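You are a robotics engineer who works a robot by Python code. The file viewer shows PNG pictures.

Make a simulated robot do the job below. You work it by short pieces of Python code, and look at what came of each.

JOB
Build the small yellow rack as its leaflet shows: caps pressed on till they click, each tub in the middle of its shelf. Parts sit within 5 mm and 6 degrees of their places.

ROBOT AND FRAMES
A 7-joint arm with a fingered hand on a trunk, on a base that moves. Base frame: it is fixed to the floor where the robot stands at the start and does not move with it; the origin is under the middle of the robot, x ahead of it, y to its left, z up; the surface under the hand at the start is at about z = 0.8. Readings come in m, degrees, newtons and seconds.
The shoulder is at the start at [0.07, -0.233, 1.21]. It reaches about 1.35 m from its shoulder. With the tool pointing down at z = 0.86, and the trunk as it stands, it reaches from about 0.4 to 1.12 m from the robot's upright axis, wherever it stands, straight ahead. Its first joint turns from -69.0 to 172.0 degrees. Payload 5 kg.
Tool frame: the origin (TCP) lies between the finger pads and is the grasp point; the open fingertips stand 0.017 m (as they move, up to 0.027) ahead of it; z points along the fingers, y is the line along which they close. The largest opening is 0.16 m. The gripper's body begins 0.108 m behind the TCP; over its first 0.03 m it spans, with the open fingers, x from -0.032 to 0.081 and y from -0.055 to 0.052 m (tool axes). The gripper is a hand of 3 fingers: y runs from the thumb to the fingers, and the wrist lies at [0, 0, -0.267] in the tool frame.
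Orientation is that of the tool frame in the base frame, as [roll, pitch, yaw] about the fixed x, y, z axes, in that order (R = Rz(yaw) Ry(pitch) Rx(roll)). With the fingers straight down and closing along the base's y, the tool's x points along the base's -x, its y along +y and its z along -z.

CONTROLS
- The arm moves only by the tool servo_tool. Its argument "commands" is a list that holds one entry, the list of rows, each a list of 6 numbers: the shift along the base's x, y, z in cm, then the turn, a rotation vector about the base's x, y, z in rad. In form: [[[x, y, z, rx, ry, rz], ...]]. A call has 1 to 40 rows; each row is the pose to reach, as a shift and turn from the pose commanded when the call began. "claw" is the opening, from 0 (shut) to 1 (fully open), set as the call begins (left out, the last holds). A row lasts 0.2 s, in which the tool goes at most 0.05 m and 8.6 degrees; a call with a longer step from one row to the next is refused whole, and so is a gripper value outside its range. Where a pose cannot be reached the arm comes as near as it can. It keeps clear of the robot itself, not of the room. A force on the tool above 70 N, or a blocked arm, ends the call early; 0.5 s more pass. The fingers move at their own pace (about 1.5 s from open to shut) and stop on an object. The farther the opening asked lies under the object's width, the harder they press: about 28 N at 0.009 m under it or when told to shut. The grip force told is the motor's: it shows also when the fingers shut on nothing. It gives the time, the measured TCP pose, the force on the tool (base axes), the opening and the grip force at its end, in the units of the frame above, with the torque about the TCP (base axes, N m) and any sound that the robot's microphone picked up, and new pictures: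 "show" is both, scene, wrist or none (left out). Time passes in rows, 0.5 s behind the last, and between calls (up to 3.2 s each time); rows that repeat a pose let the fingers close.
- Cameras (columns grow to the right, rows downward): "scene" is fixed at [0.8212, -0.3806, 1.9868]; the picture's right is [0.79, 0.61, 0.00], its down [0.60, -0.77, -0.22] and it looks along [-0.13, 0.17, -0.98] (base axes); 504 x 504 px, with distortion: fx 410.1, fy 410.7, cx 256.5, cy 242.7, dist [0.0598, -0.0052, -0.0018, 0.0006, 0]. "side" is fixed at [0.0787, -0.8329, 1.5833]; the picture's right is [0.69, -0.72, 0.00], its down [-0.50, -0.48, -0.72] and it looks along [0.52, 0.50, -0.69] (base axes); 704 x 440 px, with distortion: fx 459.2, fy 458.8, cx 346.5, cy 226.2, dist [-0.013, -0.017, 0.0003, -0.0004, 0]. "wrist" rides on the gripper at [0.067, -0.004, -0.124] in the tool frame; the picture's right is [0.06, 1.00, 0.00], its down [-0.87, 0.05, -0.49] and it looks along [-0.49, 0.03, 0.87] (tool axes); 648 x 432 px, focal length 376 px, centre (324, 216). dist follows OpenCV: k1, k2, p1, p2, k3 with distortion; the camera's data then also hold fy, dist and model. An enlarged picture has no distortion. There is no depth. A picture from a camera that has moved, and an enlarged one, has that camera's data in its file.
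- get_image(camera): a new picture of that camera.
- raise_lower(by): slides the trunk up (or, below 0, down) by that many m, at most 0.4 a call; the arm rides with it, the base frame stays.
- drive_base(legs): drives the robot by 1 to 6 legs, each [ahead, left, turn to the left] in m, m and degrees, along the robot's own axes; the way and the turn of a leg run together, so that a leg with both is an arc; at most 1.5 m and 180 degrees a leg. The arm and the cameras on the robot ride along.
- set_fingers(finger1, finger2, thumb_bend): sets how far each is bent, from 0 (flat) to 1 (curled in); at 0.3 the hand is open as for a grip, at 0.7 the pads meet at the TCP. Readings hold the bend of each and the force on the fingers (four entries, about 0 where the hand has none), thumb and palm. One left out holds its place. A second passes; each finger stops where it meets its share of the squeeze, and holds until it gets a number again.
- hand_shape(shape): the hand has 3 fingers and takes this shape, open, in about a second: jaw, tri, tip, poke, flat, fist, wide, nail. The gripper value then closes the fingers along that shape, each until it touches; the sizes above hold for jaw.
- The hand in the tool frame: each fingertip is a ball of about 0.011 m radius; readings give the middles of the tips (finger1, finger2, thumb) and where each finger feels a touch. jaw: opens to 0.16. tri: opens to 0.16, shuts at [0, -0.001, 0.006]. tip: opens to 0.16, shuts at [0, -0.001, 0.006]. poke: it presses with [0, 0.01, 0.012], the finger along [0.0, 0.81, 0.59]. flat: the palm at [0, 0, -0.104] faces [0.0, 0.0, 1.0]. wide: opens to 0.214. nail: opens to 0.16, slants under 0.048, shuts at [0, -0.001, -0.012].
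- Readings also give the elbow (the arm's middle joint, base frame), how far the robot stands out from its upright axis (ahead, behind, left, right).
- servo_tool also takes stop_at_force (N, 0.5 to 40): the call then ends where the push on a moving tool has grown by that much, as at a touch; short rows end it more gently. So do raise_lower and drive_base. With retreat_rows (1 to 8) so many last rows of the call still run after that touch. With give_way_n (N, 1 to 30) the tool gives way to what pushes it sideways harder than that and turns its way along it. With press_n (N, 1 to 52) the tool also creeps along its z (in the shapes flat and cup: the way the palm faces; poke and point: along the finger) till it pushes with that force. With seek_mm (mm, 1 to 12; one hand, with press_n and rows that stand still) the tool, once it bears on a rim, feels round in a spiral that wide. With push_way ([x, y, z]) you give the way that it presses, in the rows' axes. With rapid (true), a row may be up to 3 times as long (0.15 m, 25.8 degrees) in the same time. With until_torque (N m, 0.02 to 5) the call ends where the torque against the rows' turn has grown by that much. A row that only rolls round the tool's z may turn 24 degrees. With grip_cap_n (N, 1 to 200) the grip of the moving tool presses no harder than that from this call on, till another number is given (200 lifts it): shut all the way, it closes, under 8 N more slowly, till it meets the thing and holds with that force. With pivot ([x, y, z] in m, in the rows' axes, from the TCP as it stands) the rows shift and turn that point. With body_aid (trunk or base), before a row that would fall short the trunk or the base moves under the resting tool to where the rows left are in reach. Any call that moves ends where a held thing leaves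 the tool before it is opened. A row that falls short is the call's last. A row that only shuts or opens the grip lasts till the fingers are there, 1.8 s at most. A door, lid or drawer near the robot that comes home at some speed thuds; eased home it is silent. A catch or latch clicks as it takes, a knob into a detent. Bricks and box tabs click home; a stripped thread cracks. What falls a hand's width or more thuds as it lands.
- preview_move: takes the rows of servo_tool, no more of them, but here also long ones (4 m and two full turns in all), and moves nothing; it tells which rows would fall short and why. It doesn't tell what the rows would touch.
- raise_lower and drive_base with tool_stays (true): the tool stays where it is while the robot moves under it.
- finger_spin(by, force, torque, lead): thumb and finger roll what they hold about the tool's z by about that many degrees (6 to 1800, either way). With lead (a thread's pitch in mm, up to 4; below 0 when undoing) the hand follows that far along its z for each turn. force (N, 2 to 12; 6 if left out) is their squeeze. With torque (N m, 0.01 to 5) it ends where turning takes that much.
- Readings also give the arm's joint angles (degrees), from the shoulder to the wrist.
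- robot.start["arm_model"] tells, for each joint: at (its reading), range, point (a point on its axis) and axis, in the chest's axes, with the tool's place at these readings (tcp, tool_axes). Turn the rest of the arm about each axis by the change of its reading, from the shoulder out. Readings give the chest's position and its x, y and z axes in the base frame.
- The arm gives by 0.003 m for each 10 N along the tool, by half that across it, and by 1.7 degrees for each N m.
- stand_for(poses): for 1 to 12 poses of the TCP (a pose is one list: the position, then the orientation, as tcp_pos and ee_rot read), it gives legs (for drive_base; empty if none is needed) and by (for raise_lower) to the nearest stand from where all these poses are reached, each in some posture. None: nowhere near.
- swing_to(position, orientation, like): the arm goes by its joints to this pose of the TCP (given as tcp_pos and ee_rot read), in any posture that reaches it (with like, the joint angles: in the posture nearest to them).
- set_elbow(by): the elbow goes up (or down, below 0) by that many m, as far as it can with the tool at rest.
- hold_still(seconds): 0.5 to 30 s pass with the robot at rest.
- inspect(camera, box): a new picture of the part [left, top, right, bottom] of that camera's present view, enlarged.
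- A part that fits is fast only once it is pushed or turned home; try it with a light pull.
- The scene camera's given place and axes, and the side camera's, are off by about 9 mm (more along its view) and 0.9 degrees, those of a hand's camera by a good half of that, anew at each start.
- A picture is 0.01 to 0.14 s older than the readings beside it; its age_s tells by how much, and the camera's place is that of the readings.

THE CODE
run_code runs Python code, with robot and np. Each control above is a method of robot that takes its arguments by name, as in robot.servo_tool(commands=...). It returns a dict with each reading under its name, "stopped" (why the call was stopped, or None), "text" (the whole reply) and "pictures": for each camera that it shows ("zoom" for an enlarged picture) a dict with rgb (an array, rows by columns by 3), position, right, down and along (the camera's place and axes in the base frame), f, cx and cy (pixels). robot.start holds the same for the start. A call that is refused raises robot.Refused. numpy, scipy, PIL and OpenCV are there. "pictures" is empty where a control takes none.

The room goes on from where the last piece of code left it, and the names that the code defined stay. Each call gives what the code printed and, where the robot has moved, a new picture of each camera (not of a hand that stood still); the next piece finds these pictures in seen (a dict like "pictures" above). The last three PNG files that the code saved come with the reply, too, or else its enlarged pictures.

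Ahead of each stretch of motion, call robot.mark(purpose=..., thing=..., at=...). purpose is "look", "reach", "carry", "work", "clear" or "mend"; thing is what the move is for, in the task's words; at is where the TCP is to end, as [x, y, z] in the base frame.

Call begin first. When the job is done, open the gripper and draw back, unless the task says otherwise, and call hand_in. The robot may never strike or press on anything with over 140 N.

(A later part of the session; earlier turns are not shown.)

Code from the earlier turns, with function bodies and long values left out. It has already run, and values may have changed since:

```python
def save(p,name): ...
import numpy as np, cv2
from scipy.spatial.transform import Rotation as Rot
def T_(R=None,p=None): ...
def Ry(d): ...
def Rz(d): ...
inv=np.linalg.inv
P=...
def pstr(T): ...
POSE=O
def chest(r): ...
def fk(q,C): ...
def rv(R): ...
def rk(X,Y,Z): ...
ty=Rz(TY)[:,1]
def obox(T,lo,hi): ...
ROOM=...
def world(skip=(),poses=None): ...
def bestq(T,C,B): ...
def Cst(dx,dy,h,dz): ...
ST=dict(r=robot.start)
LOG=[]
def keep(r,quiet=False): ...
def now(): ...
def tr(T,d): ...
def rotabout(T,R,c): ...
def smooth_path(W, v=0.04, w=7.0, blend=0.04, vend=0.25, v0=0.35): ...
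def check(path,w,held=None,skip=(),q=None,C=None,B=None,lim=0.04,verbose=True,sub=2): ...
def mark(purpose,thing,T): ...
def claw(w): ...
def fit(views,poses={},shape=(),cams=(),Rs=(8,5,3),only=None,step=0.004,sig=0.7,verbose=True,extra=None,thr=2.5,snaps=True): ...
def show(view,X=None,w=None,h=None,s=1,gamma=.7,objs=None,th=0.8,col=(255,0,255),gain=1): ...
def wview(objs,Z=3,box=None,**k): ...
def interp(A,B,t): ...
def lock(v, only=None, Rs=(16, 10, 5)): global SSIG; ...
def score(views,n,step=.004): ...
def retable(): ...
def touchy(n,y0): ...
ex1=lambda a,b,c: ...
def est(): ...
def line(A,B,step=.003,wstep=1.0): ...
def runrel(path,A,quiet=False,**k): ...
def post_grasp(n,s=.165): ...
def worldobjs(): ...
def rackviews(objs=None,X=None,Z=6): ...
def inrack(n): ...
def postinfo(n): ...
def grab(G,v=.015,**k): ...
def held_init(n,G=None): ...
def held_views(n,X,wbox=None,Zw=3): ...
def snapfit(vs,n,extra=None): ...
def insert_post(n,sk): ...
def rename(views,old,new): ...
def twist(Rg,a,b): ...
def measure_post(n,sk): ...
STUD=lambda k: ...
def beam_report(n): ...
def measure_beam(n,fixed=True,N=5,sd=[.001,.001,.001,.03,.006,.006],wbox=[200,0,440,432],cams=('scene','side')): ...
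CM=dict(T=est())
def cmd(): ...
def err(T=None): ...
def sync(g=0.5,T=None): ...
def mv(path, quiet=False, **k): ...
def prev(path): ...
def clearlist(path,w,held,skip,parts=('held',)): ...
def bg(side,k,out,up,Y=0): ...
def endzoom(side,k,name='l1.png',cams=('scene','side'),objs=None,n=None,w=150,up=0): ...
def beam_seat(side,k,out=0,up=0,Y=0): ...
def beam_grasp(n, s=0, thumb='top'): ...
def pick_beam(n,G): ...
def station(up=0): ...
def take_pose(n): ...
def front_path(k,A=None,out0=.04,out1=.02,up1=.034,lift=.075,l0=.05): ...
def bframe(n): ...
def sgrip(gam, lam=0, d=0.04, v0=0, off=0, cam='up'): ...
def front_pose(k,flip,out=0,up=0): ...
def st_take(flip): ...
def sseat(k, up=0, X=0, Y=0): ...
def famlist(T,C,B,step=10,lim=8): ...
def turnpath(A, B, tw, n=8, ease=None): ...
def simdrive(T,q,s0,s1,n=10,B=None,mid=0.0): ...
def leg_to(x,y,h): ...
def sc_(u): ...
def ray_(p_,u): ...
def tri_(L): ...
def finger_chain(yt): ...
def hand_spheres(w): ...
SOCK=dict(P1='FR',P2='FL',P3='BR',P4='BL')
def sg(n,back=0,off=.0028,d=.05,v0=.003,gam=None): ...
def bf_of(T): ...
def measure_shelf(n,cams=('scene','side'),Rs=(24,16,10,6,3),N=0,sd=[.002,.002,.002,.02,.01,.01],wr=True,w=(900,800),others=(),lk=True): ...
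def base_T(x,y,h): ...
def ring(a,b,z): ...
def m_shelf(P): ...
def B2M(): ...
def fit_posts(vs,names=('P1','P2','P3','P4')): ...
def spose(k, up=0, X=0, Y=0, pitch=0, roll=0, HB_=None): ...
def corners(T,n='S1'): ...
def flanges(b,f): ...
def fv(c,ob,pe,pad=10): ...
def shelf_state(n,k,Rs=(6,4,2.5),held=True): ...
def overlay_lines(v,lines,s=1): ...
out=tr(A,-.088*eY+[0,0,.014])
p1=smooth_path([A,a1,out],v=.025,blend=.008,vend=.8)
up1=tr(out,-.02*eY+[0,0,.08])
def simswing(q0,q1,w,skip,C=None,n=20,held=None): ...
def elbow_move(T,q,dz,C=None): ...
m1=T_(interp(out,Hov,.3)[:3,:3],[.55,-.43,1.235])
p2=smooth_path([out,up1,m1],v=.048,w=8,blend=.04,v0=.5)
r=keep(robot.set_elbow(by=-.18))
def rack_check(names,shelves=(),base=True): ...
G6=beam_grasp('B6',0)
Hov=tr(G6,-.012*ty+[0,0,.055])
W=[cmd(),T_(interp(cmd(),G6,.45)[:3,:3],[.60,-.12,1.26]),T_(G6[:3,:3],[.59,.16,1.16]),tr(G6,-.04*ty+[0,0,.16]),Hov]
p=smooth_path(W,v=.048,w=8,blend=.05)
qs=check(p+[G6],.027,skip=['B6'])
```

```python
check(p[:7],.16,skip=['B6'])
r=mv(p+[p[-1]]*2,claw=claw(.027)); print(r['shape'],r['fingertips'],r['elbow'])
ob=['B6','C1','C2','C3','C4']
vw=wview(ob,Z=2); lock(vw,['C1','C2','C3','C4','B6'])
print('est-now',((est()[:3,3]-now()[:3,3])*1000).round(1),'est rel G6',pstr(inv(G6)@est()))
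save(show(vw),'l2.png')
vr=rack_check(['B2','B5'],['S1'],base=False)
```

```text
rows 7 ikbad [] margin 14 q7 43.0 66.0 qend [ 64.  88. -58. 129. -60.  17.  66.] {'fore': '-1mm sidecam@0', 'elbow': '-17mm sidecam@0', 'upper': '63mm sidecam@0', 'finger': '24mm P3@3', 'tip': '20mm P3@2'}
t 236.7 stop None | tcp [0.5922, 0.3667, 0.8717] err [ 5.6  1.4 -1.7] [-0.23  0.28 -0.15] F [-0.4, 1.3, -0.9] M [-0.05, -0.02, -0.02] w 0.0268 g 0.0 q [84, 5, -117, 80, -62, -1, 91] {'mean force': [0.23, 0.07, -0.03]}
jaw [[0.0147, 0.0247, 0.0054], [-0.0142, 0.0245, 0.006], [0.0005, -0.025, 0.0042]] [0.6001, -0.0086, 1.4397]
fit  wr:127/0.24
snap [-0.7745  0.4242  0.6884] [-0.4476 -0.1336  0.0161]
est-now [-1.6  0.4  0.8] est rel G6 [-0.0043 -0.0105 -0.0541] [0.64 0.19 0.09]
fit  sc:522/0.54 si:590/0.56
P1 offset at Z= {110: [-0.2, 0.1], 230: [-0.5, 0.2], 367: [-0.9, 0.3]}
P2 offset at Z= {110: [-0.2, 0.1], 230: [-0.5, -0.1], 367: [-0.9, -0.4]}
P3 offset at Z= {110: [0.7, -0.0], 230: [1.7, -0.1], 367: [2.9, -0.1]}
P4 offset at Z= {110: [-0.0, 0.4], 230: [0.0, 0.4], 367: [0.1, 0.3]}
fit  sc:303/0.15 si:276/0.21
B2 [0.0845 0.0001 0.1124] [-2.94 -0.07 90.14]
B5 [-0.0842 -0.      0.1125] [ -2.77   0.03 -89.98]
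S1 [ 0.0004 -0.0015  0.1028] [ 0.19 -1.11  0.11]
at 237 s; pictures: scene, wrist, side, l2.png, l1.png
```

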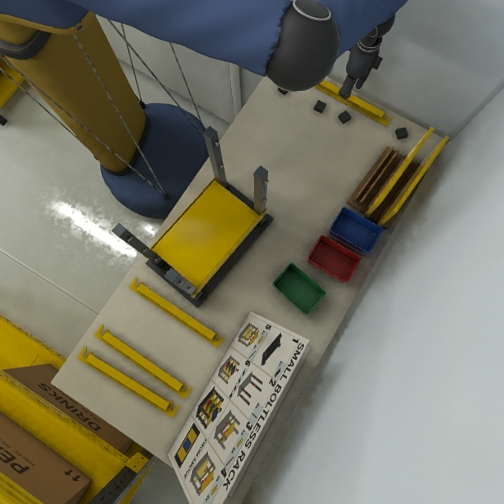

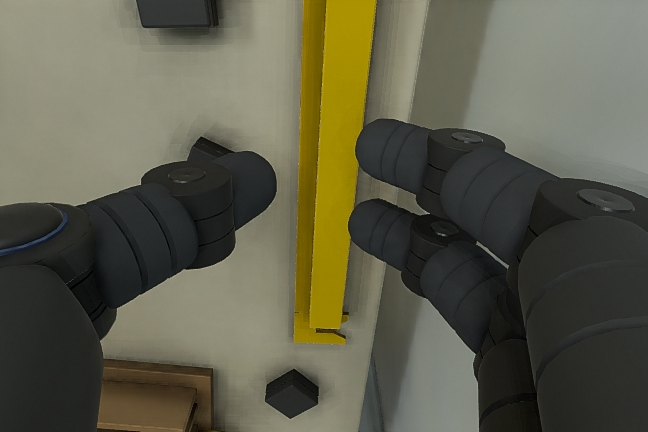

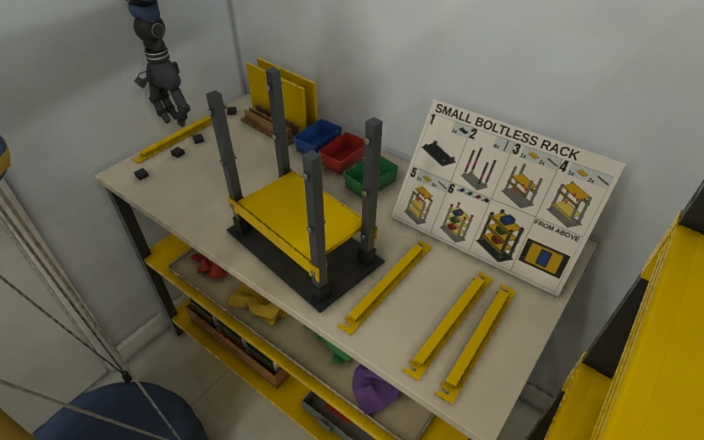

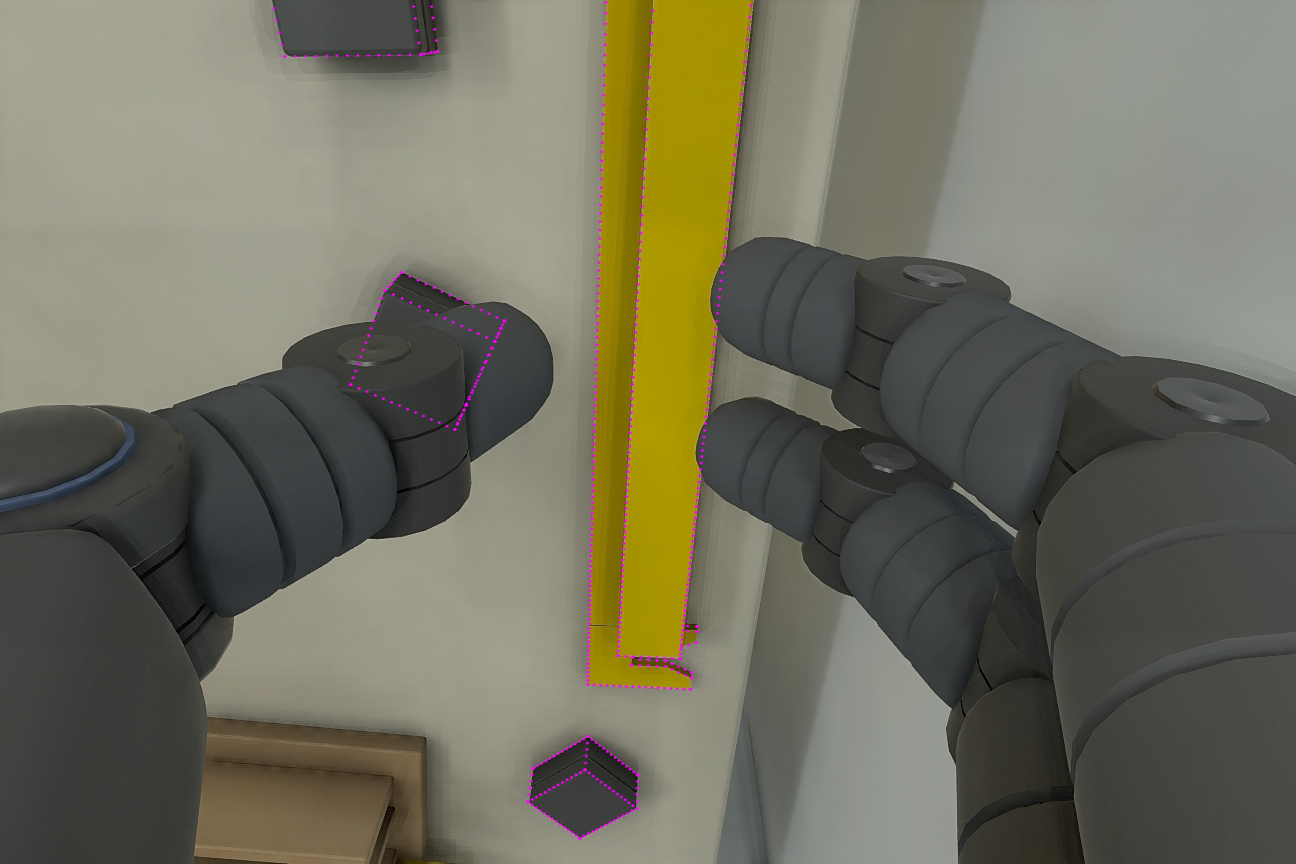

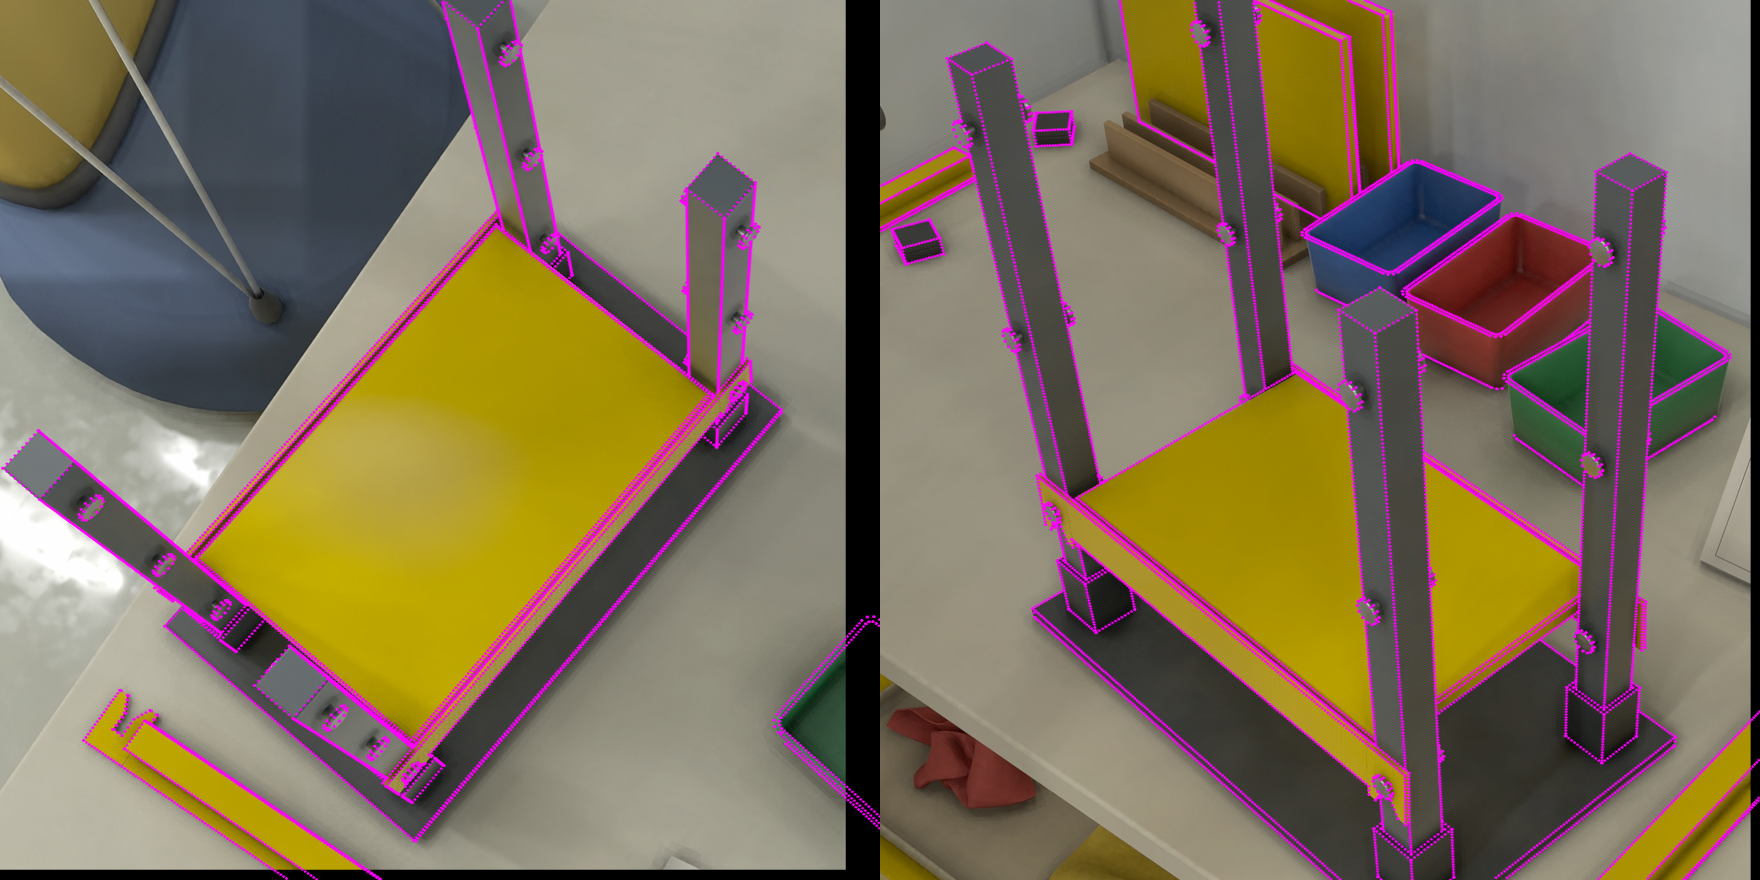

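```python
Tfit=POSE['S1'][1].copy()
POSE['S1'][1]=POSE['base'][1]@T_(None,[.0004,-.0012,.1022])
ims=[np.hstack([show(vr[1],rk(x,y,.108),200,200,2.4,gamma=.7,objs=o)[:480,:480] for x,y in((-.04,-.127),(.05,-.127),(.07,.127),(-.07,.127))]) for o in([],['S1','B2','B5'])]
save(np.vstack(ims),'l1.png')
```

```text
at 237 s; pictures: l1.png
```

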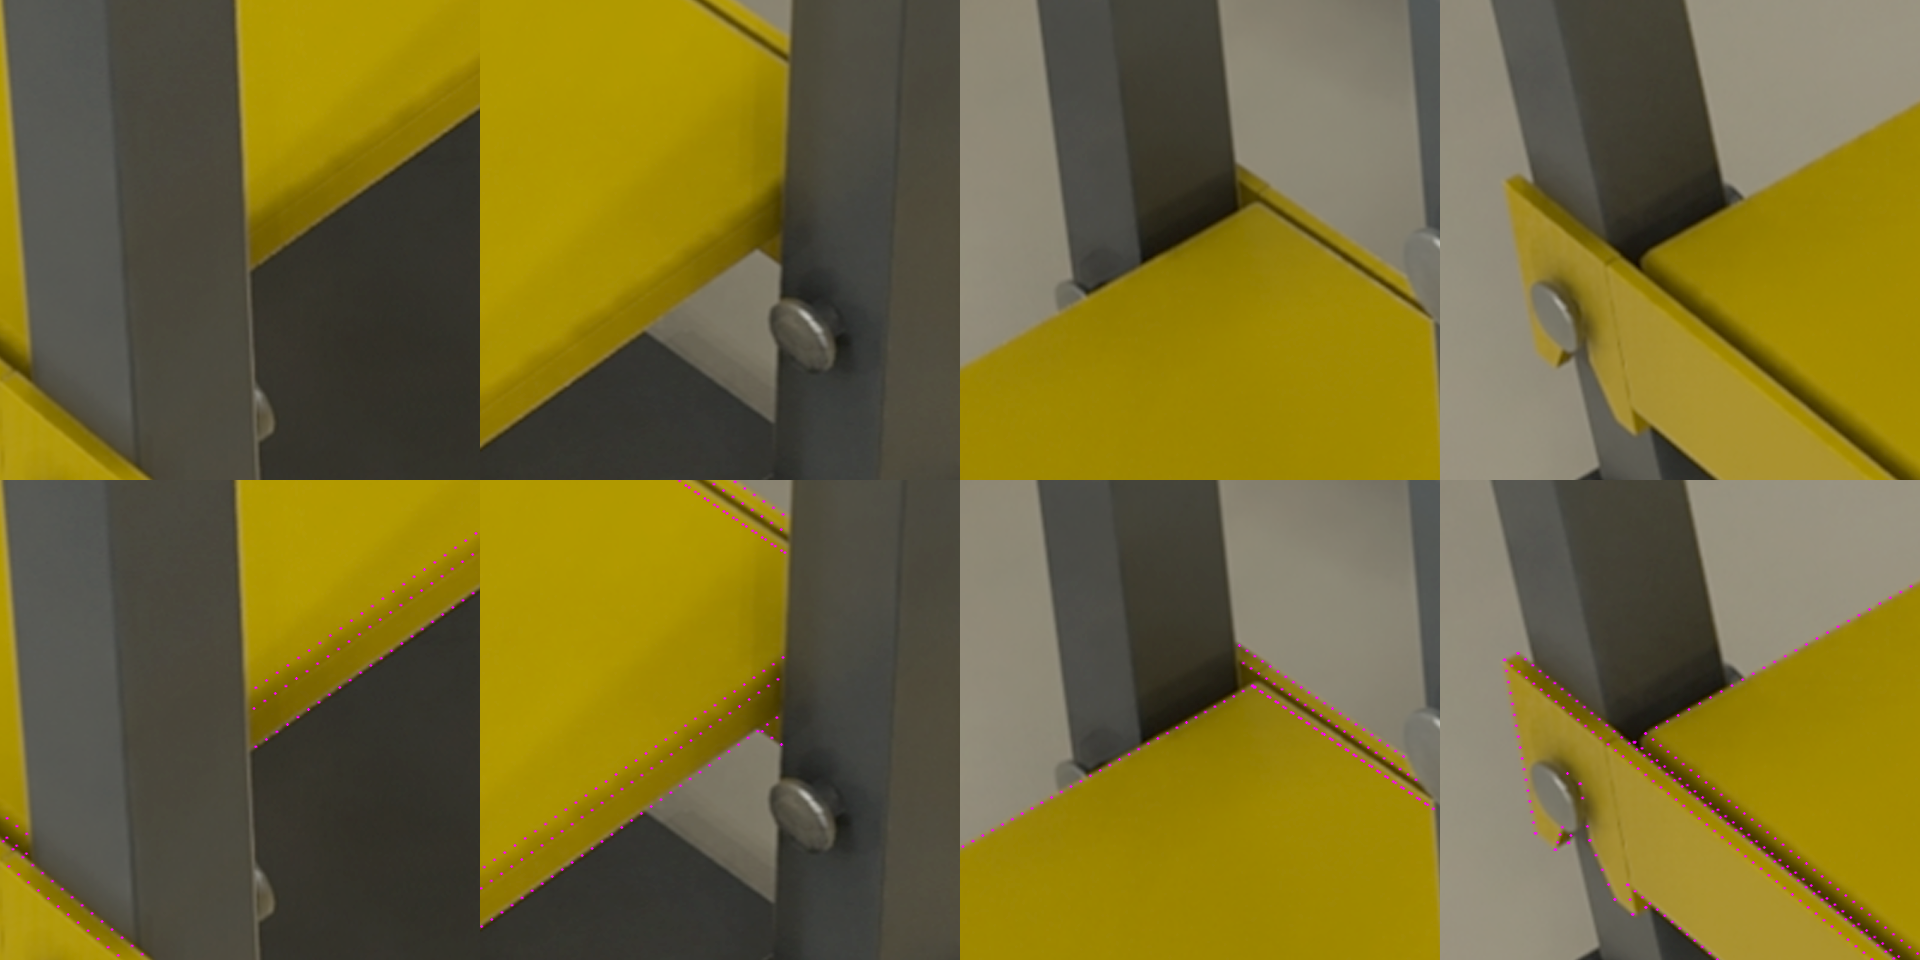

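```python
def sseat(k,up=0,X=0,Y=0):
    return POSE['base'][1]@T_(np.c_[[0,0,1],[0,1,0],[-1,0,0]],[X,-P['sL']/2+Y,.1023+.12*(k-1)+P['st']/2+up])
sync(.35)
p=smooth_path([cmd(),tr(G6,[0,0,.026]),tr(G6,[0,0,.006])],v=.014,blend=.01,vend=.3)
p+=line(p[-1],tr(G6,[0,0,-.0026]),.0015)
r=mv(p+[p[-1]],claw=claw(.027)); print(pstr(inv(G6)@now()),r['finger forces'],r.get('touch'))
vw=wview(ob,Z=2); lock(vw,['C1','C2','C3','C4','B6']); print('est rel G6',pstr(inv(G6)@est()))
save(show(vw),'l2.png')
```

```text
t 239.4 stop None | tcp [0.587, 0.3763, 0.8182] err [ 1.7 -0.9  2.4] [-0.   -0.   -0.05] F [-1.2, -0.1, 7.7] M [0.02, -0.04, 0.01] w 0.0272 g 0.0 q [81, 3, -119, 75, -59, -2, 89] {'touch': [[0.0137, 0.0225, 0.0194], [-0.0153, 0.0211, 0.0185], [-0.0009, -0.0273, 0.0173]]}
[-0.0016 -0.0011  0.0002] [-0.   -0.    0.05] [1.0, 3.6, 0.1, 0.1, 3.1, 0.0] [[0.0137, 0.0225, 0.0194], [-0.0153, 0.0211, 0.0185], [-0.0009, -0.0273, 0.0173]]
fit  wr:83/0.34
snap [-1.2799  0.2017 -0.3387] [-0.7452 -0.3567  0.0367]
est rel G6 [-0.001  -0.0014  0.0003] [ 0.74 -0.19 -0.02]
at 239 s; pictures: scene, wrist, side, l2.png
```

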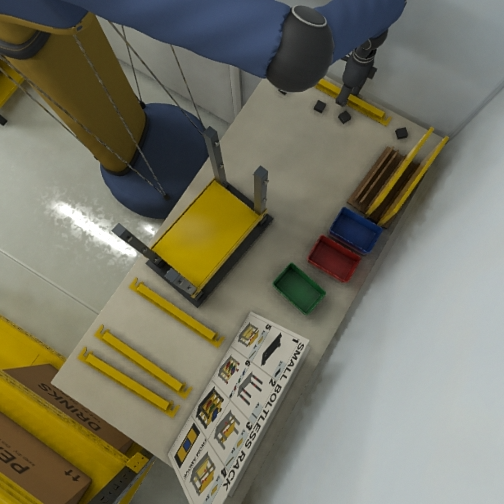

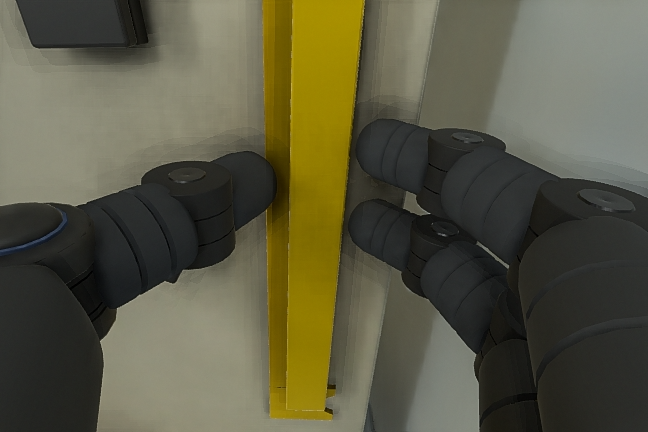

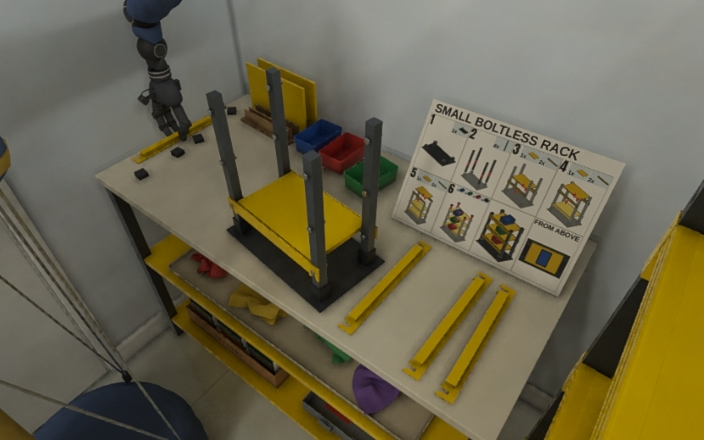

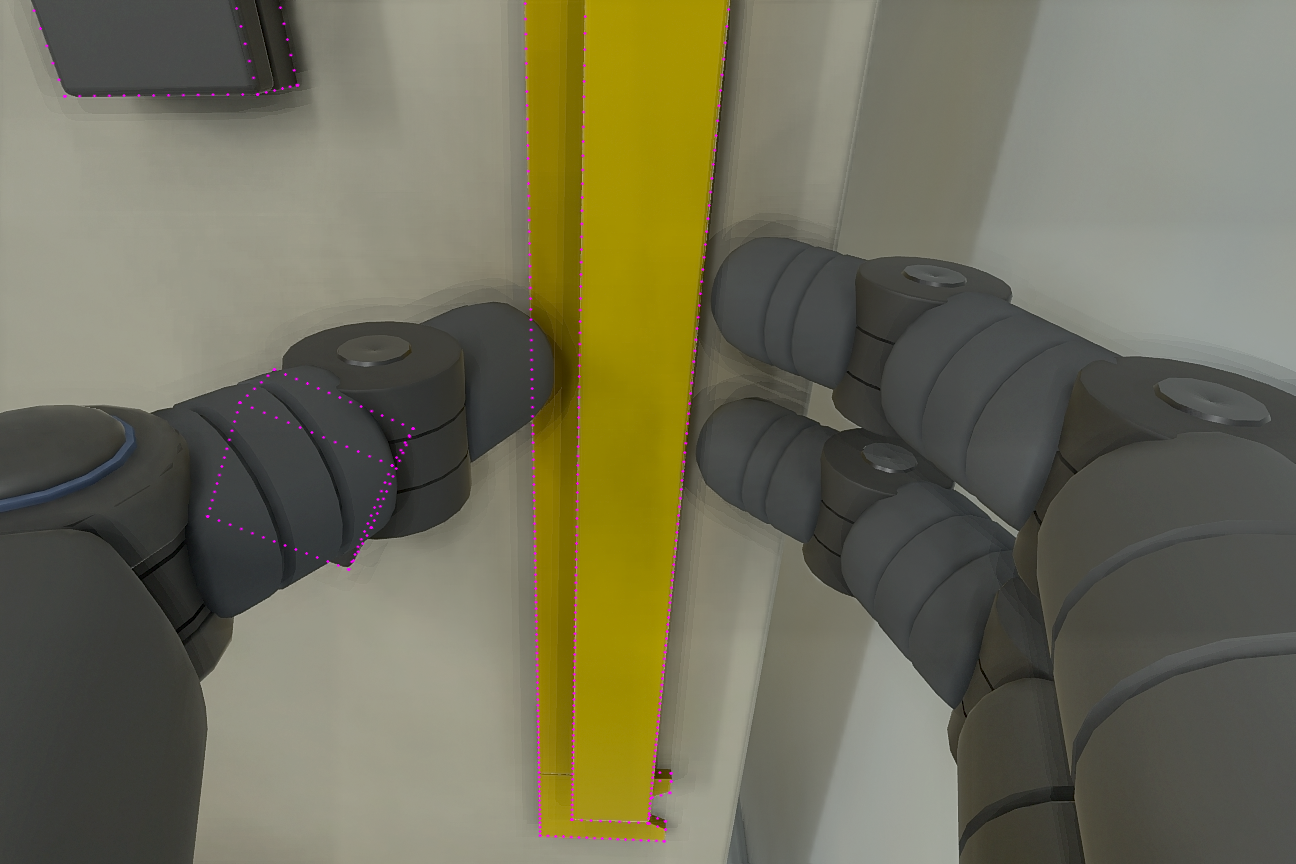

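```python
r=mv([cmd()]*5,claw=0); print(r['finger forces'])
H=held_init('B6',est()); print(pstr(H),pstr(POSE['hB2'][1]))
for L_ in LOG:
    if 'joint angles' in L_ and L_['joint angles'][6]<-100 and L_['time_s']<135 and L_['time_s']>90: print(L_['time_s'],L_['tcp_pos'],L_['ee_rot'],L_['joint angles'],L_['elbow'])
```

```text
t 240.9 stop None | tcp [0.5883, 0.3768, 0.8182] err [ 3.  -0.4  2.4] [-0.31  0.07 -0.05] F [-0.7, -1.2, 8.3] M [-0.08, 0.0, 0.02] w 0.0173 g 27.6 q [81, 2, -119, 74, -59, -1, 89] {'mean force': [-0.49, -1.04, 8.83], 'touch': [[0.0156, 0.0126, 0.0071], [-0.0147, 0.0139, 0.008], [0.0001, -0.0106, 0.0074]]}
[11.6, 13.4, 0.0, 0.1, 30.0, 0.0]
[ 0.0029 -0.0196  0.0178] [-89.9    0.1  179.95] [ 0.0015 -0.0178  0.018 ] [-90.41   0.15 179.9 ]
115.5 [0.6502, -0.2455, 1.2173] [-89.3, 0.1, -91.8] [70.1, 48.8, -116.3, 121.2, 84.7, -51.5, -149.9] [0.2534, -0.6331, 1.3606]
118.1 [0.6275, -0.2433, 0.9301] [-89.3, 0.2, -91.7] [32.6, 41.5, -90.3, 95.6, 71.9, -26.3, -140.3] [0.1274, -0.5769, 1.1342]
120.4 [0.608, -0.2447, 0.9273] [-90.3, 0.3, -91.8] [31.3, 42.3, -90.4, 97.5, 72.8, -26.3, -141.5] [0.1139, -0.5815, 1.1328]
124.5 [0.608, -0.2428, 0.8941] [-90.6, 0.1, -91.7] [30.0, 40.8, -90.1, 93.6, 72.1, -24.8, -139.4] [0.1102, -0.5677, 1.12]
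126.1 [0.6078, -0.243, 0.8945] [-90.6, 0.2, -91.7] [30.0, 40.8, -90.1, 93.6, 72.1, -24.8, -139.4] [0.1102, -0.5677, 1.12]
at 241 s; pictures: scene, wrist, side
```

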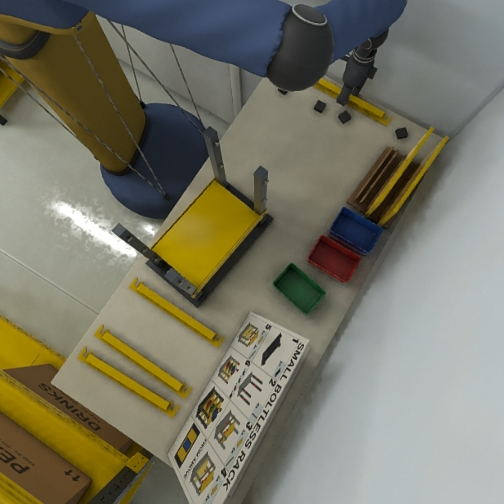

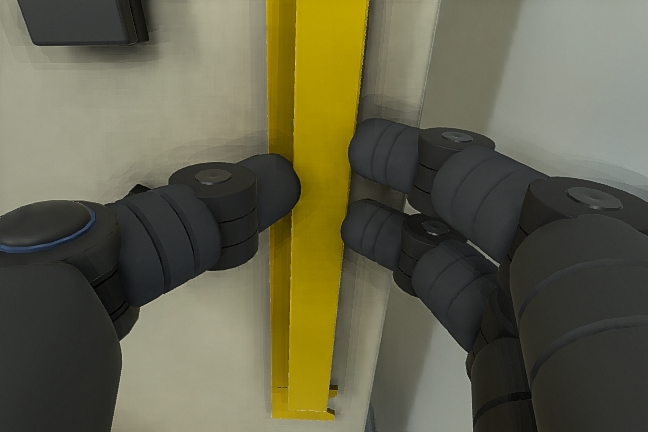

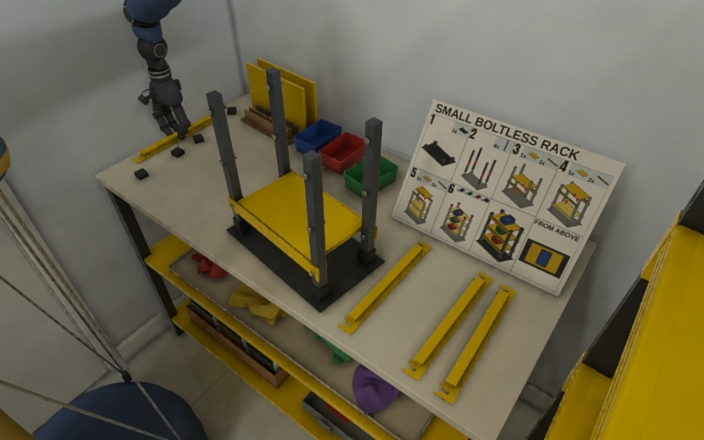

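```python
H=POSE['hB6'][1]=T_(Rot.from_euler('xyz',[-90.2,.1,179.95],degrees=True).as_matrix(),[.0029,-.0183,.018])
s0=ST['r']['robot x, y, heading']; st=(-.2,0,0)
def yawpitch(A,B,n=6,lead=0.0):
    # A: hand down; first part yaws, the pitch follows
    out=[]; bx=lambda T:T[:3,0]
    ya=np.degrees(np.arctan2(bx(A)[1],bx(A)[0])); yb=np.degrees(np.arctan2(bx(B)[1],bx(B)[0])); dy=(yb-ya+180)%360-180
    Rm=Rz(dy)@A[:3,:3]; rr=rv(Rm.T@B[:3,:3])
    for t in np.linspace(0,1,n+1)[1:]:
        tp=np.clip((t-lead)/(1-lead),0,1); out.append(Rz(dy*t)@A[:3,:3]@Rot.from_rotvec(rr*tp).as_matrix())
    return out,dy
A=cmd()
for pitch in(0,15,25):
    top=bg('back',2,.05,1.265-bg('back',2,0,0)[2,3]); top=rotabout(top,POSE['base'][1][:3,:3]@Ry(pitch)@POSE['base'][1][:3,:3].T,top[:3,3])
    pre=base_T(*s0)@inv(base_T(*st))@top
    U0=tr(A,[0,0,.03]-.005*ty); U1=tr(A,[0,0,.11]-.05*ty)
    Rs_,dy=yawpitch(U1,pre,6)
    ts=np.linspace(0,1,7)[1:]; Ps=[U1[:3,3]+(pre[:3,3]-U1[:3,3])*np.array([t**1.5,t**.8,t**.7]) for t in ts]
    W=[A,U0,U1]+[T_(R,X) for R,X in zip(Rs_,Ps)]
    p=smooth_path(W,v=.04,w=7,blend=.03); print('pitch',pitch,dy,pstr(pre))
    qs=check(p,.018,held=('beam',H),skip=['B6']); print(qs[::4].round())
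    C=Cst(*st,.3)
    p2=smooth_path([top,bg('back',2,.04,.16),bg('back',2,.035,.07),bg('back',2,.018,.034),bg('back',2,0,.031),bg('back',2,0,0)],v=.035,w=6,blend=.02)
    q2=check(p2,.018,skip=['B6'],q=qs[-1],C=C)
    clearlist([base_T(*(np.array(s0)+(np.array(st)-s0)*t))@inv(base_T(*s0))@pre for t in np.linspace(0,1,9)],.018,('beam',H),['B6'],parts=('held','tip','finger','cam','palm','flange','wrist'))
```

```text
pitch 0 103.1579683281567 [0.814  0.0735 1.265 ] [-90.2    0.05 -70.79]
rows 25 ikbad [18, 19, 20, 21] margin 0 q7 18.0 91.0 qend [ 110.   26. -145.  121.  -80.  -96.   39.] {'finger': '10mm left@0', 'tip': '17mm table@0', 'palm': '16mm left@0', 'held': '15mm table@0', 'fore': '67mm left@0', 'wrist': '21mm left@0', 'flange': '30mm left@0'}
[[  81.    3. -118.   76.  -61.   -2.   89.]
 [  90.    9. -115.   89.  -71.    0.   88.]
 [ 103.    3. -124.   95.  -79.    4.   76.]
 [ 112.   -3. -134.  104.  -81.   -4.   68.]
 [ 117.   -6. -144.  116.  -82.  -25.   67.]
 [ 117.   10. -147.  123.  -84.  -63.   55.]
 [ 110.   26. -145.  121.  -80.  -96.   39.]]
rows 10 ikbad [] margin 0 q7 33.0 39.0 qend [  85.   23. -146.  106.  -70. -111.   34.] {'finger': '37mm S1@9', 'cam': '34mm P1@6', 'flange': '64mm B5@9', 'wrist': '36mm P2@5', 'fore': '65mm P2@6'}
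0:wrist/P4 79  1:wrist/P2 68  2:wrist/P2 52  3:palm/P4 40  4:palm/P4 38  5:finger/P4 41  6:finger/P4 49  7:finger/P4 73  8:held/P3 92
pitch 15 103.1485311553314 [0.814  0.0735 1.265 ] [-105.2     0.02  -70.8 ]
rows 24 ikbad [] margin 0 q7 -63.0 91.0 qend [ 115.   45. -145.  126.    9.  -70.  -63.] {'finger': '10mm left@0', 'tip': '17mm table@0', 'palm': '16mm left@0', 'held': '14mm table@0', 'fore': '67mm left@0', 'wrist': '21mm left@0', 'flange': '30mm left@0'}
[[  81.    3. -118.   76.  -61.   -2.   89.]
 [  90.   10. -114.   89.  -70.   -0.   88.]
 [ 103.    6. -122.   96.  -78.    4.   74.]
 [ 113.    3. -131.  106.  -78.   -5.   63.]
 [ 119.    4. -139.  118.  -78.  -27.   55.]
 [ 120.   20. -144.  125.  -69.  -62.   31.]]
rows 10 ikbad [] margin 2 q7 -144.0 -91.0 qend [  44.   46. -101.  105.   77.  -35. -143.] {'finger': '37mm S1@9', 'cam': '34mm P1@6', 'flange': '64mm B5@9'}
0:held/back 84  1:held/back 108  2:palm/P4 90  3:palm/P4 76  4:finger/P4 67  5:finger/P4 56  6:finger/P4 60  7:finger/P4 83  8:held/P3 87
pitch 25 103.1463705935272 [0.814  0.0735 1.265 ] [-115.2    0.   -70.8]
rows 23 ikbad [] margin 6 q7 -32.0 91.0 qend [ 115.   47. -131.  125.  -34.  -59.  -32.] {'finger': '10mm left@0', 'tip': '17mm table@0', 'palm': '16mm left@0', 'held': '14mm table@0', 'fore': '67mm left@0', 'wrist': '21mm left@0', 'flange': '30mm left@0'}
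[[  81.    3. -118.   76.  -61.   -2.   89.]
 [  90.   10. -114.   90.  -70.   -0.   88.]
 [ 103.    8. -122.   98.  -77.    3.   72.]
 [ 113.    7. -130.  107.  -77.   -6.   58.]
 [ 119.   12. -136.  119.  -74.  -29.   43.]
 [ 118.   36. -134.  125.  -54.  -57.   -2.]]
rows 11 ikbad [] margin 2 q7 -143.0 -44.0 qend [  44.   46. -101.  105.   77.  -35. -143.] {'finger': '37mm S1@10', 'cam': '34mm P1@7', 'flange': '64mm B5@10', 'fore': '78mm P1@3'}
0:held/back 82  1:held/back 106  2:finger/P4 112  3:finger/P4 91  4:finger/P4 75  5:finger/P4 66  6:finger/P4 70  7:finger/P4 90  8:held/P3 83
at 241 s; pictures: none, as the robot has not moved
```

```python
Hb=H
Hf=POSE['hB5'][1]
def front_pose(k,flip,out=0,up=0):
    return beam_seat('front',k,out,up)@inv(T_(Rz(180),[0,0,0])@Hf if flip else Hf)
Bw=world(['S2','S3','blue','red','green','B1','B3','B4','B6'])
tests={'B1':beam_grasp('B1',-.05),'B3':beam_grasp('B3',0),'B4':beam_grasp('B4',0),'bk2':beam_seat('back',2)@inv(Hb),'bk3top':beam_seat('back',3,.04,.13)@inv(Hb),
 'put':station()@inv(Hb),'take+':st_take(1),'fr2+':front_pose(2,1,.03,.03),'fr3+':front_pose(3,1,.03,.1),'fr2':front_pose(2,0,.03,.03)}
print(' '*26,'   '.join('%8s'%k for k in tests))
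for st in [(-.2,0,0,.3),(-.28,0,0,.3),(-.35,0,0,.3),(-.28,0,10,.3),(-.28,0,-10,.3),(-.28,0,0,.2),(-.28,-.08,0,.3)]:
    C=Cst(*st); o=[]
    for k,T in tests.items():
        b=bestq(T,C,Bw); o.append('%5.2f %4d '%(b[0],b[1][6] if b[1] is not None else 0))
    print('%26s'%str(st),''.join(o))
```

```text
B1         B3         B4        bk2     bk3top        put      take+       fr2+       fr3+        fr2
         (-0.2, 0, 0, 0.3)  0.46   19  0.90   13  0.89    0  1.00 -154  0.69 -149  0.52   53  1.00   89  0.65  163  0.61  166  0.63  -16 
        (-0.28, 0, 0, 0.3)  0.45   13  0.92  -71  0.77   -6  1.00 -145  1.00 -132  0.54   48  1.00  105  0.63  158  0.58  159  0.61  -21 
        (-0.35, 0, 0, 0.3)  0.44    6  0.03   17 -9.00    0  1.00 -134  1.00 -111  0.54   42  1.00  114  0.62  150  0.56  154  0.64  -28 
       (-0.28, 0, 10, 0.3)  0.46   15  0.92    7  0.95  -80  1.00 -148  0.85 -137  0.34   47  1.00  100  0.64  158  0.35  161  0.56  -21 
      (-0.28, 0, -10, 0.3)  0.49  -64  0.67    4  0.99 -124  1.00 -140  1.00 -120  0.62   46  1.00  106  0.67  156  0.67  157  0.67  -23 
        (-0.28, 0, 0, 0.2)  0.40   22  0.77    9  0.77    0  1.00 -148  0.85 -113  0.40   46  1.00  107  0.60  158  0.49  158  0.62  -20 
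    (-0.28, -0.08, 0, 0.3)  0.45   21  0.86   16  0.90  -72  1.00 -153  1.00 -153  0.59   55  1.00   31  0.67  165  0.66  166  0.65  -14
at 241 s; pictures: none, as the robot has not moved
```

```python
st=(-.28,0,0); C=Cst(*st,.3)
U0=tr(A,[0,0,.03]-.005*ty); U1=tr(A,[0.01,0,.17]-.06*ty)
p1=smooth_path([A,U0,U1],v=.035,blend=.02,v0=.25)
q1=check(p1,.018,held=('beam',H),skip=['B6'])[-1]
ride=[base_T(*(np.array(s0)+(np.array(st)-s0)*t))@inv(base_T(*s0))@U1 for t in np.linspace(0,1,9)]
clearlist(ride,.018,('beam',H),['B6'],parts=('held','tip','finger','cam','palm','flange','wrist'))
def back_path(A,k,zt=1.255,pitch=8):
    top=bg('back',k,.045,zt-bg('back',k,0,0)[2,3]); Rb=POSE['base'][1][:3,:3]; top=rotabout(top,Rb@Ry(pitch)@Rb.T,top[:3,3])
    Rs_,dy=yawpitch(A,top,6,lead=0.0)
    ts=np.linspace(0,1,7)[1:]; Ps=[A[:3,3]+(top[:3,3]-A[:3,3])*np.array([min(1,t*1.4),t**2.2,min(1,t*1.6)]) for t in ts]
    W=[A]+[T_(R,X) for R,X in zip(Rs_,Ps)]
    W+=[bg('back',k,.04,.085) if k<3 else bg('back',k,.04,.06),bg('back',k,.018,.034)]
    return W
W=back_path(ride[-1],2)
p2=smooth_path(W,v=.04,w=7,blend=.03)
qs=check(p2,.018,held=('beam',H),skip=['B6'],q=q1,C=C); print(qs[::2].round())
clearlist(p2,.018,('beam',H),['B6'],parts=('held','tip','finger','cam','palm','flange','wrist'))
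```

```text
rows 8 ikbad [] margin 15 q7 89.0 93.0 qend [  90.   13. -111.   91.  -69.   -0.   93.] {'finger': '8mm left@0', 'tip': '10mm table@0', 'palm': '15mm left@0', 'held': '7mm table@0', 'fore': '65mm left@0', 'wrist': '19mm left@0', 'flange': '29mm left@0'}
0:finger/left 67  1:finger/left 95  2:held/S2 118  3:held/S2 133  7:finger/P2 119  8:finger/P2 87
rows 26 ikbad [] margin 0 q7 -126.0 90.0 qend [  66.   41. -123.   97.   76.  -48. -126.] {'held': '3mm P2@8', 'cam': '34mm P1@24', 'wrist': '77mm P1@20', 'fore': '77mm P1s2@21'}
[[  92.   11. -112.   89.  -70.    2.   90.]
 [  97.    5. -116.   84.  -75.    8.   80.]
 [ 102.   -1. -121.   80.  -79.   11.   69.]
 [ 107.   -5. -127.   79.  -80.   11.   59.]
 [ 112.   -7. -131.   83.  -80.    6.   52.]
 [ 116.   -6. -134.   88.  -78.   -2.   46.]
 [ 119.   -3. -136.   95.  -76.  -15.   41.]
 [ 119.    2. -139.  103.  -74.  -33.   39.]
 [ 117.   11. -142.  110.  -68.  -54.   30.]
 [ 114.   34. -147.  116.    1.  -72.  -45.]
 [  95.   40. -143.  110.   60.  -64. -105.]
 [  80.   39. -136.  101.   75.  -57. -119.]
 [  69.   40. -127.   98.   76.  -50. -125.]]
0:finger/P2 87  1:finger/P2 89  2:finger/P2 92  3:finger/P2 98  4:finger/P2 101  5:held/P2 83  6:held/P2 61  7:held/P2 31  8:held/P2 3  9:held/P2 4  10:held/P2 25  11:held/P4 49  12:tip/P4 57  13:tip/P4 55  14:finger/P4 50  15:finger/P4 47  16:finger/P4 46  17:finger/P4 59  18:held/P3 72  19:held/P3 60  20:held/P3 33  21:held/P3s2 23  22:held/P3s2 24  23:held/P3 20  24:held/P3 12  25:held/P3 7
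at 241 s; pictures: none, as the robot has not moved
```

```python
def oriB(yaw_left,pitch_down,k=2):
    # the back beam's hand orientation, pitched down and then yawed to the left
    Rb=POSE['base'][1][:3,:3]; return Rz(yaw_left)@Rb@Ry(pitch_down)@Rb.T@bg('back',k,0,0)[:3,:3]
Ar=ride[-1]; y0=np.degrees(np.arctan2(Ar[1,0],Ar[0,0]))-np.degrees(np.arctan2(oriB(0,90)[1,0],oriB(0,90)[0,0])); y0=(y0+180)%360-180; print(y0)
for name,wp in dict(
 a=[([.52,.08,1.16],.62,90),([.60,-.03,1.26],.3,80),([.68,-.19,1.265],0,50),([.69,-.25,1.25],0,8)],
 b=[([.54,.08,1.16],.6,88),([.64,-.03,1.26],.25,70),([.72,-.19,1.26],-.06,40),([.70,-.25,1.235],0,5)],
 c=[([.56,.08,1.15],.6,85),([.68,-.02,1.25],.2,65),([.75,-.17,1.25],-.1,35),([.72,-.25,1.22],-.03,5)]).items():
    W=[Ar]+[T_(oriB(y0*f,pd),X) for X,f,pd in wp]+[bg('back',2,.04,.085),bg('back',2,.018,.034)]
    p2=smooth_path(W,v=.04,w=7,blend=.03)
    qs=check(p2,.018,held=('beam',H),skip=['B6'],q=q1,C=C); print(name,'max joint step',np.abs(np.diff(qs,axis=0)).max(0).round()); print(qs[::3].round())
    clearlist(p2,.018,('beam',H),['B6'],parts=('held','tip','finger','cam','palm','flange','wrist'))
```

```text
-103.20849154496705
rows 30 ikbad [] margin 3 q7 -126.0 89.0 qend [  67.   40. -124.   97.   76.  -48. -126.] {'held': '8mm P3@29', 'cam': '34mm P1@28', 'wrist': '58mm P1@24', 'fore': '65mm P1@25'}
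a max joint step [ 8.  4.  9.  3. 26. 10. 17.]
[[  92.   12. -111.   90.  -69.    2.   89.]
 [  99.   11. -112.   89.  -70.   10.   70.]
 [ 107.    9. -114.   87.  -70.   17.   48.]
 [ 114.   11. -120.   86.  -70.   18.   24.]
 [ 118.   17. -123.   91.  -66.    8.    7.]
 [ 117.   27. -124.   99.  -58.  -11.  -11.]
 [ 112.   38. -122.  107.  -47.  -35.  -27.]
 [ 104.   46. -125.  112.  -13.  -59.  -55.]
 [  96.   39. -144.  107.   55.  -63.  -99.]
 [  75.   38. -133.   99.   77.  -54. -122.]]
0:finger/P2 87  1:finger/P2 90  2:finger/P2 94  3:finger/P2 100  4:finger/P2 108  5:held/P2 119  6:held/P2 86  7:held/P2 43  8:held/P2 26  9:held/P2 43  10:held/P2 68  11:held/P4 76  12:tip/P4 72  13:tip/P4 69  14:tip/P4 70  15:tip/P4 74  16:tip/P4 84  17:held/P3 92  18:held/P3 90  19:held/P3 90  20:held/P3 92  21:held/P3 94  22:held/P3 97  23:held/P3 78  24:held/P3 51  25:held/P3s2 34  26:held/P3s2 28  27:held/P3 20  28:held/P3 12  29:held/P3 7
rows 30 ikbad [] margin 7 q7 -127.0 89.0 qend [  65.   41. -122.   98.   75.  -47. -127.] {'held': '8mm P3@29', 'cam': '34mm P1@28', 'wrist': '51mm P1@24', 'fore': '62mm P1s2@25'}
b max joint step [ 7.  5.  8.  4. 26.  9. 16.]
[[  92.   12. -111.   90.  -69.    2.   89.]
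 [  99.   10. -113.   87.  -70.   10.   69.]
 [ 107.    7. -115.   83.  -71.   17.   47.]
 [ 113.    8. -121.   84.  -70.   14.   27.]
 [ 117.   12. -124.   88.  -66.    5.    8.]
 [ 116.   24. -124.   97.  -57.  -15.   -8.]
 [ 111.   38. -123.  103.  -38.  -32.  -38.]
 [ 102.   45. -125.  109.   -5.  -56.  -63.]
 [  93.   40. -140.  105.   58.  -62. -103.]
 [  74.   39. -130.   99.   76.  -52. -123.]]
0:finger/P2 87  1:finger/P2 90  2:finger/P2 95  3:finger/P2 102  4:finger/P2 112  5:held/P2 112  6:held/P2 85  7:held/P2 43  8:held/P2 16  9:held/P2 24  10:held/P2 50  11:held/P4 66  12:held/P4 72  13:tip/P4 69  14:tip/P4 69  15:tip/P4 73  16:finger/P4 75  17:finger/P4 84  18:finger/P4 94  19:finger/P4 91  20:finger/P4 90  21:finger/P4 92  22:finger/P4 97  23:cam/P3 81  24:cam/P1 57  25:held/P3s2 38  26:held/P3s2 29  27:held/P3 20  28:held/P3 12  29:held/P3 7
rows 30 ikbad [] margin 9 q7 -128.0 89.0 qend [  63.   42. -119.   98.   74.  -46. -128.] {'held': '8mm P3@29', 'cam': '34mm P1@28', 'flange': '79mm P1@24', 'wrist': '39mm P1@24', 'fore': '55mm P1@24'}
c max joint step [ 6.  5.  4.  4. 22.  8. 14.]
[[  92.   12. -111.   90.  -69.    2.   89.]
 [  99.    8. -114.   85.  -71.    9.   68.]
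 [ 106.    4. -117.   80.  -71.   16.   46.]
 [ 111.    5. -122.   80.  -69.   12.   27.]
 [ 115.    8. -124.   82.  -66.    4.    7.]
 [ 114.   20. -124.   93.  -56.  -15.   -9.]
 [ 110.   34. -123.   99.  -35.  -30.  -39.]
 [ 100.   44. -125.  105.   -1.  -50.  -67.]
 [  88.   43. -132.  103.   52.  -56. -104.]
 [  71.   41. -125.   99.   74.  -50. -124.]]
0:finger/P2 88  1:finger/P2 91  2:finger/P2 97  3:finger/P2 106  4:finger/P2 119  5:held/P2 106  6:held/P2 79  7:held/P2 46  8:held/P2 22  9:held/P2 24  10:held/P4 36  11:held/P4 41  12:held/P4 54  13:held/P4 69  14:tip/P4 74  15:finger/P4 70  16:finger/P4 73  17:finger/P4 74  18:finger/P4 77  19:finger/P4 82  20:finger/P4 81  21:finger/P4 86  22:cam/P3 89  23:cam/P3 62  24:cam/P3 52  25:cam/P1 46  26:held/P3s2 32  27:held/P3 20  28:held/P3 12  29:held/P3 7
at 241 s; pictures: none, as the robot has not moved
```

```python
mark('carry','beam for level 2, back',bg('back',2,0,0))
if prev(p1):
    r=mv(p1); print(r['finger forces'],r.get('touch'))
    if not r['stopped'] and r['grip_force']>20:
        leg=leg_to(*st); print(leg)
        r=keep(robot.drive_base(legs=[leg])); print(r['robot x, y, heading'],r['elbow'],r['finger forces'])
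        CM['T']=now()
        vs=measure_beam('B6',N=4,sd=[.001,.001,.001,.02,.006,.006]); print(pstr(POSE['hB6'][1]))
```

```text
preview: every row is in reach
t 242.9 stop None | tcp [0.6024, 0.3166, 0.9857] err [ 0.7 -0.9 -0.1] [-0.   -0.   -0.05] F [-0.8, -0.3, -1.6] M [0.02, -0.03, 0.0] w 0.0174 g 28.3 q [93, 12, -114, 92, -66, 2, 95] {'touch': [[0.0157, 0.0116, 0.0058], [-0.0144, 0.0121, 0.0063], [0.0003, -0.0089, 0.0055]]}
[11.6, 12.3, 0.1, 0.1, 26.8, 0.1] [[0.0157, 0.0116, 0.0058], [-0.0144, 0.0121, 0.0063], [0.0003, -0.0089, 0.0055]]
[-0.2019558107507379, 0.04154264131640772, -20.9]
t 245.2 stop None | tcp [0.4712, 0.0616, 0.9857] [179.9, -0.2, 165.5] F [0.0, 0.0, 0.2] M [-0.01, -0.02, 0.0] w 0.0174 g 28.2 q [92.9, 12.0, -114.3, 91.7, -66.3, 2.0, 94.8] {'touch': [[0.0143, 0.0126, 0.0063], [-0.0155, 0.0124, 0.0057], [0.0009, -0.0091, 0.0049]]}
[-0.2793, -0.0011, 0.4] [0.3504, -0.3139, 1.5205] [11.7, 12.4, 0.0, 0.1, 26.4, 0.0]
fit  wr:62/0.32 sc:95/0.70 si:125/0.32
hB6 scores [164, 163, 163, 163] [ 0.0027 -0.0176  0.0175] [ -88.87    0.27 -179.92] [0.12 0.08 0.1  0.4  0.06 0.06]
fit  wr:62/0.21 sc:93/0.42 si:125/0.29
ledge face centre in tool [3.2 2.1 2.4] axes [[-1.0, -0.002, -0.005], [0.005, -0.019, -1.0], [0.002, -1.0, 0.019]]
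true-tcp [ 0.8 -1.  -0.1]
[ 0.0031 -0.0176  0.0175] [ -88.92    0.28 -179.89]
at 245 s; pictures: scene, wrist, side, l1.png
```

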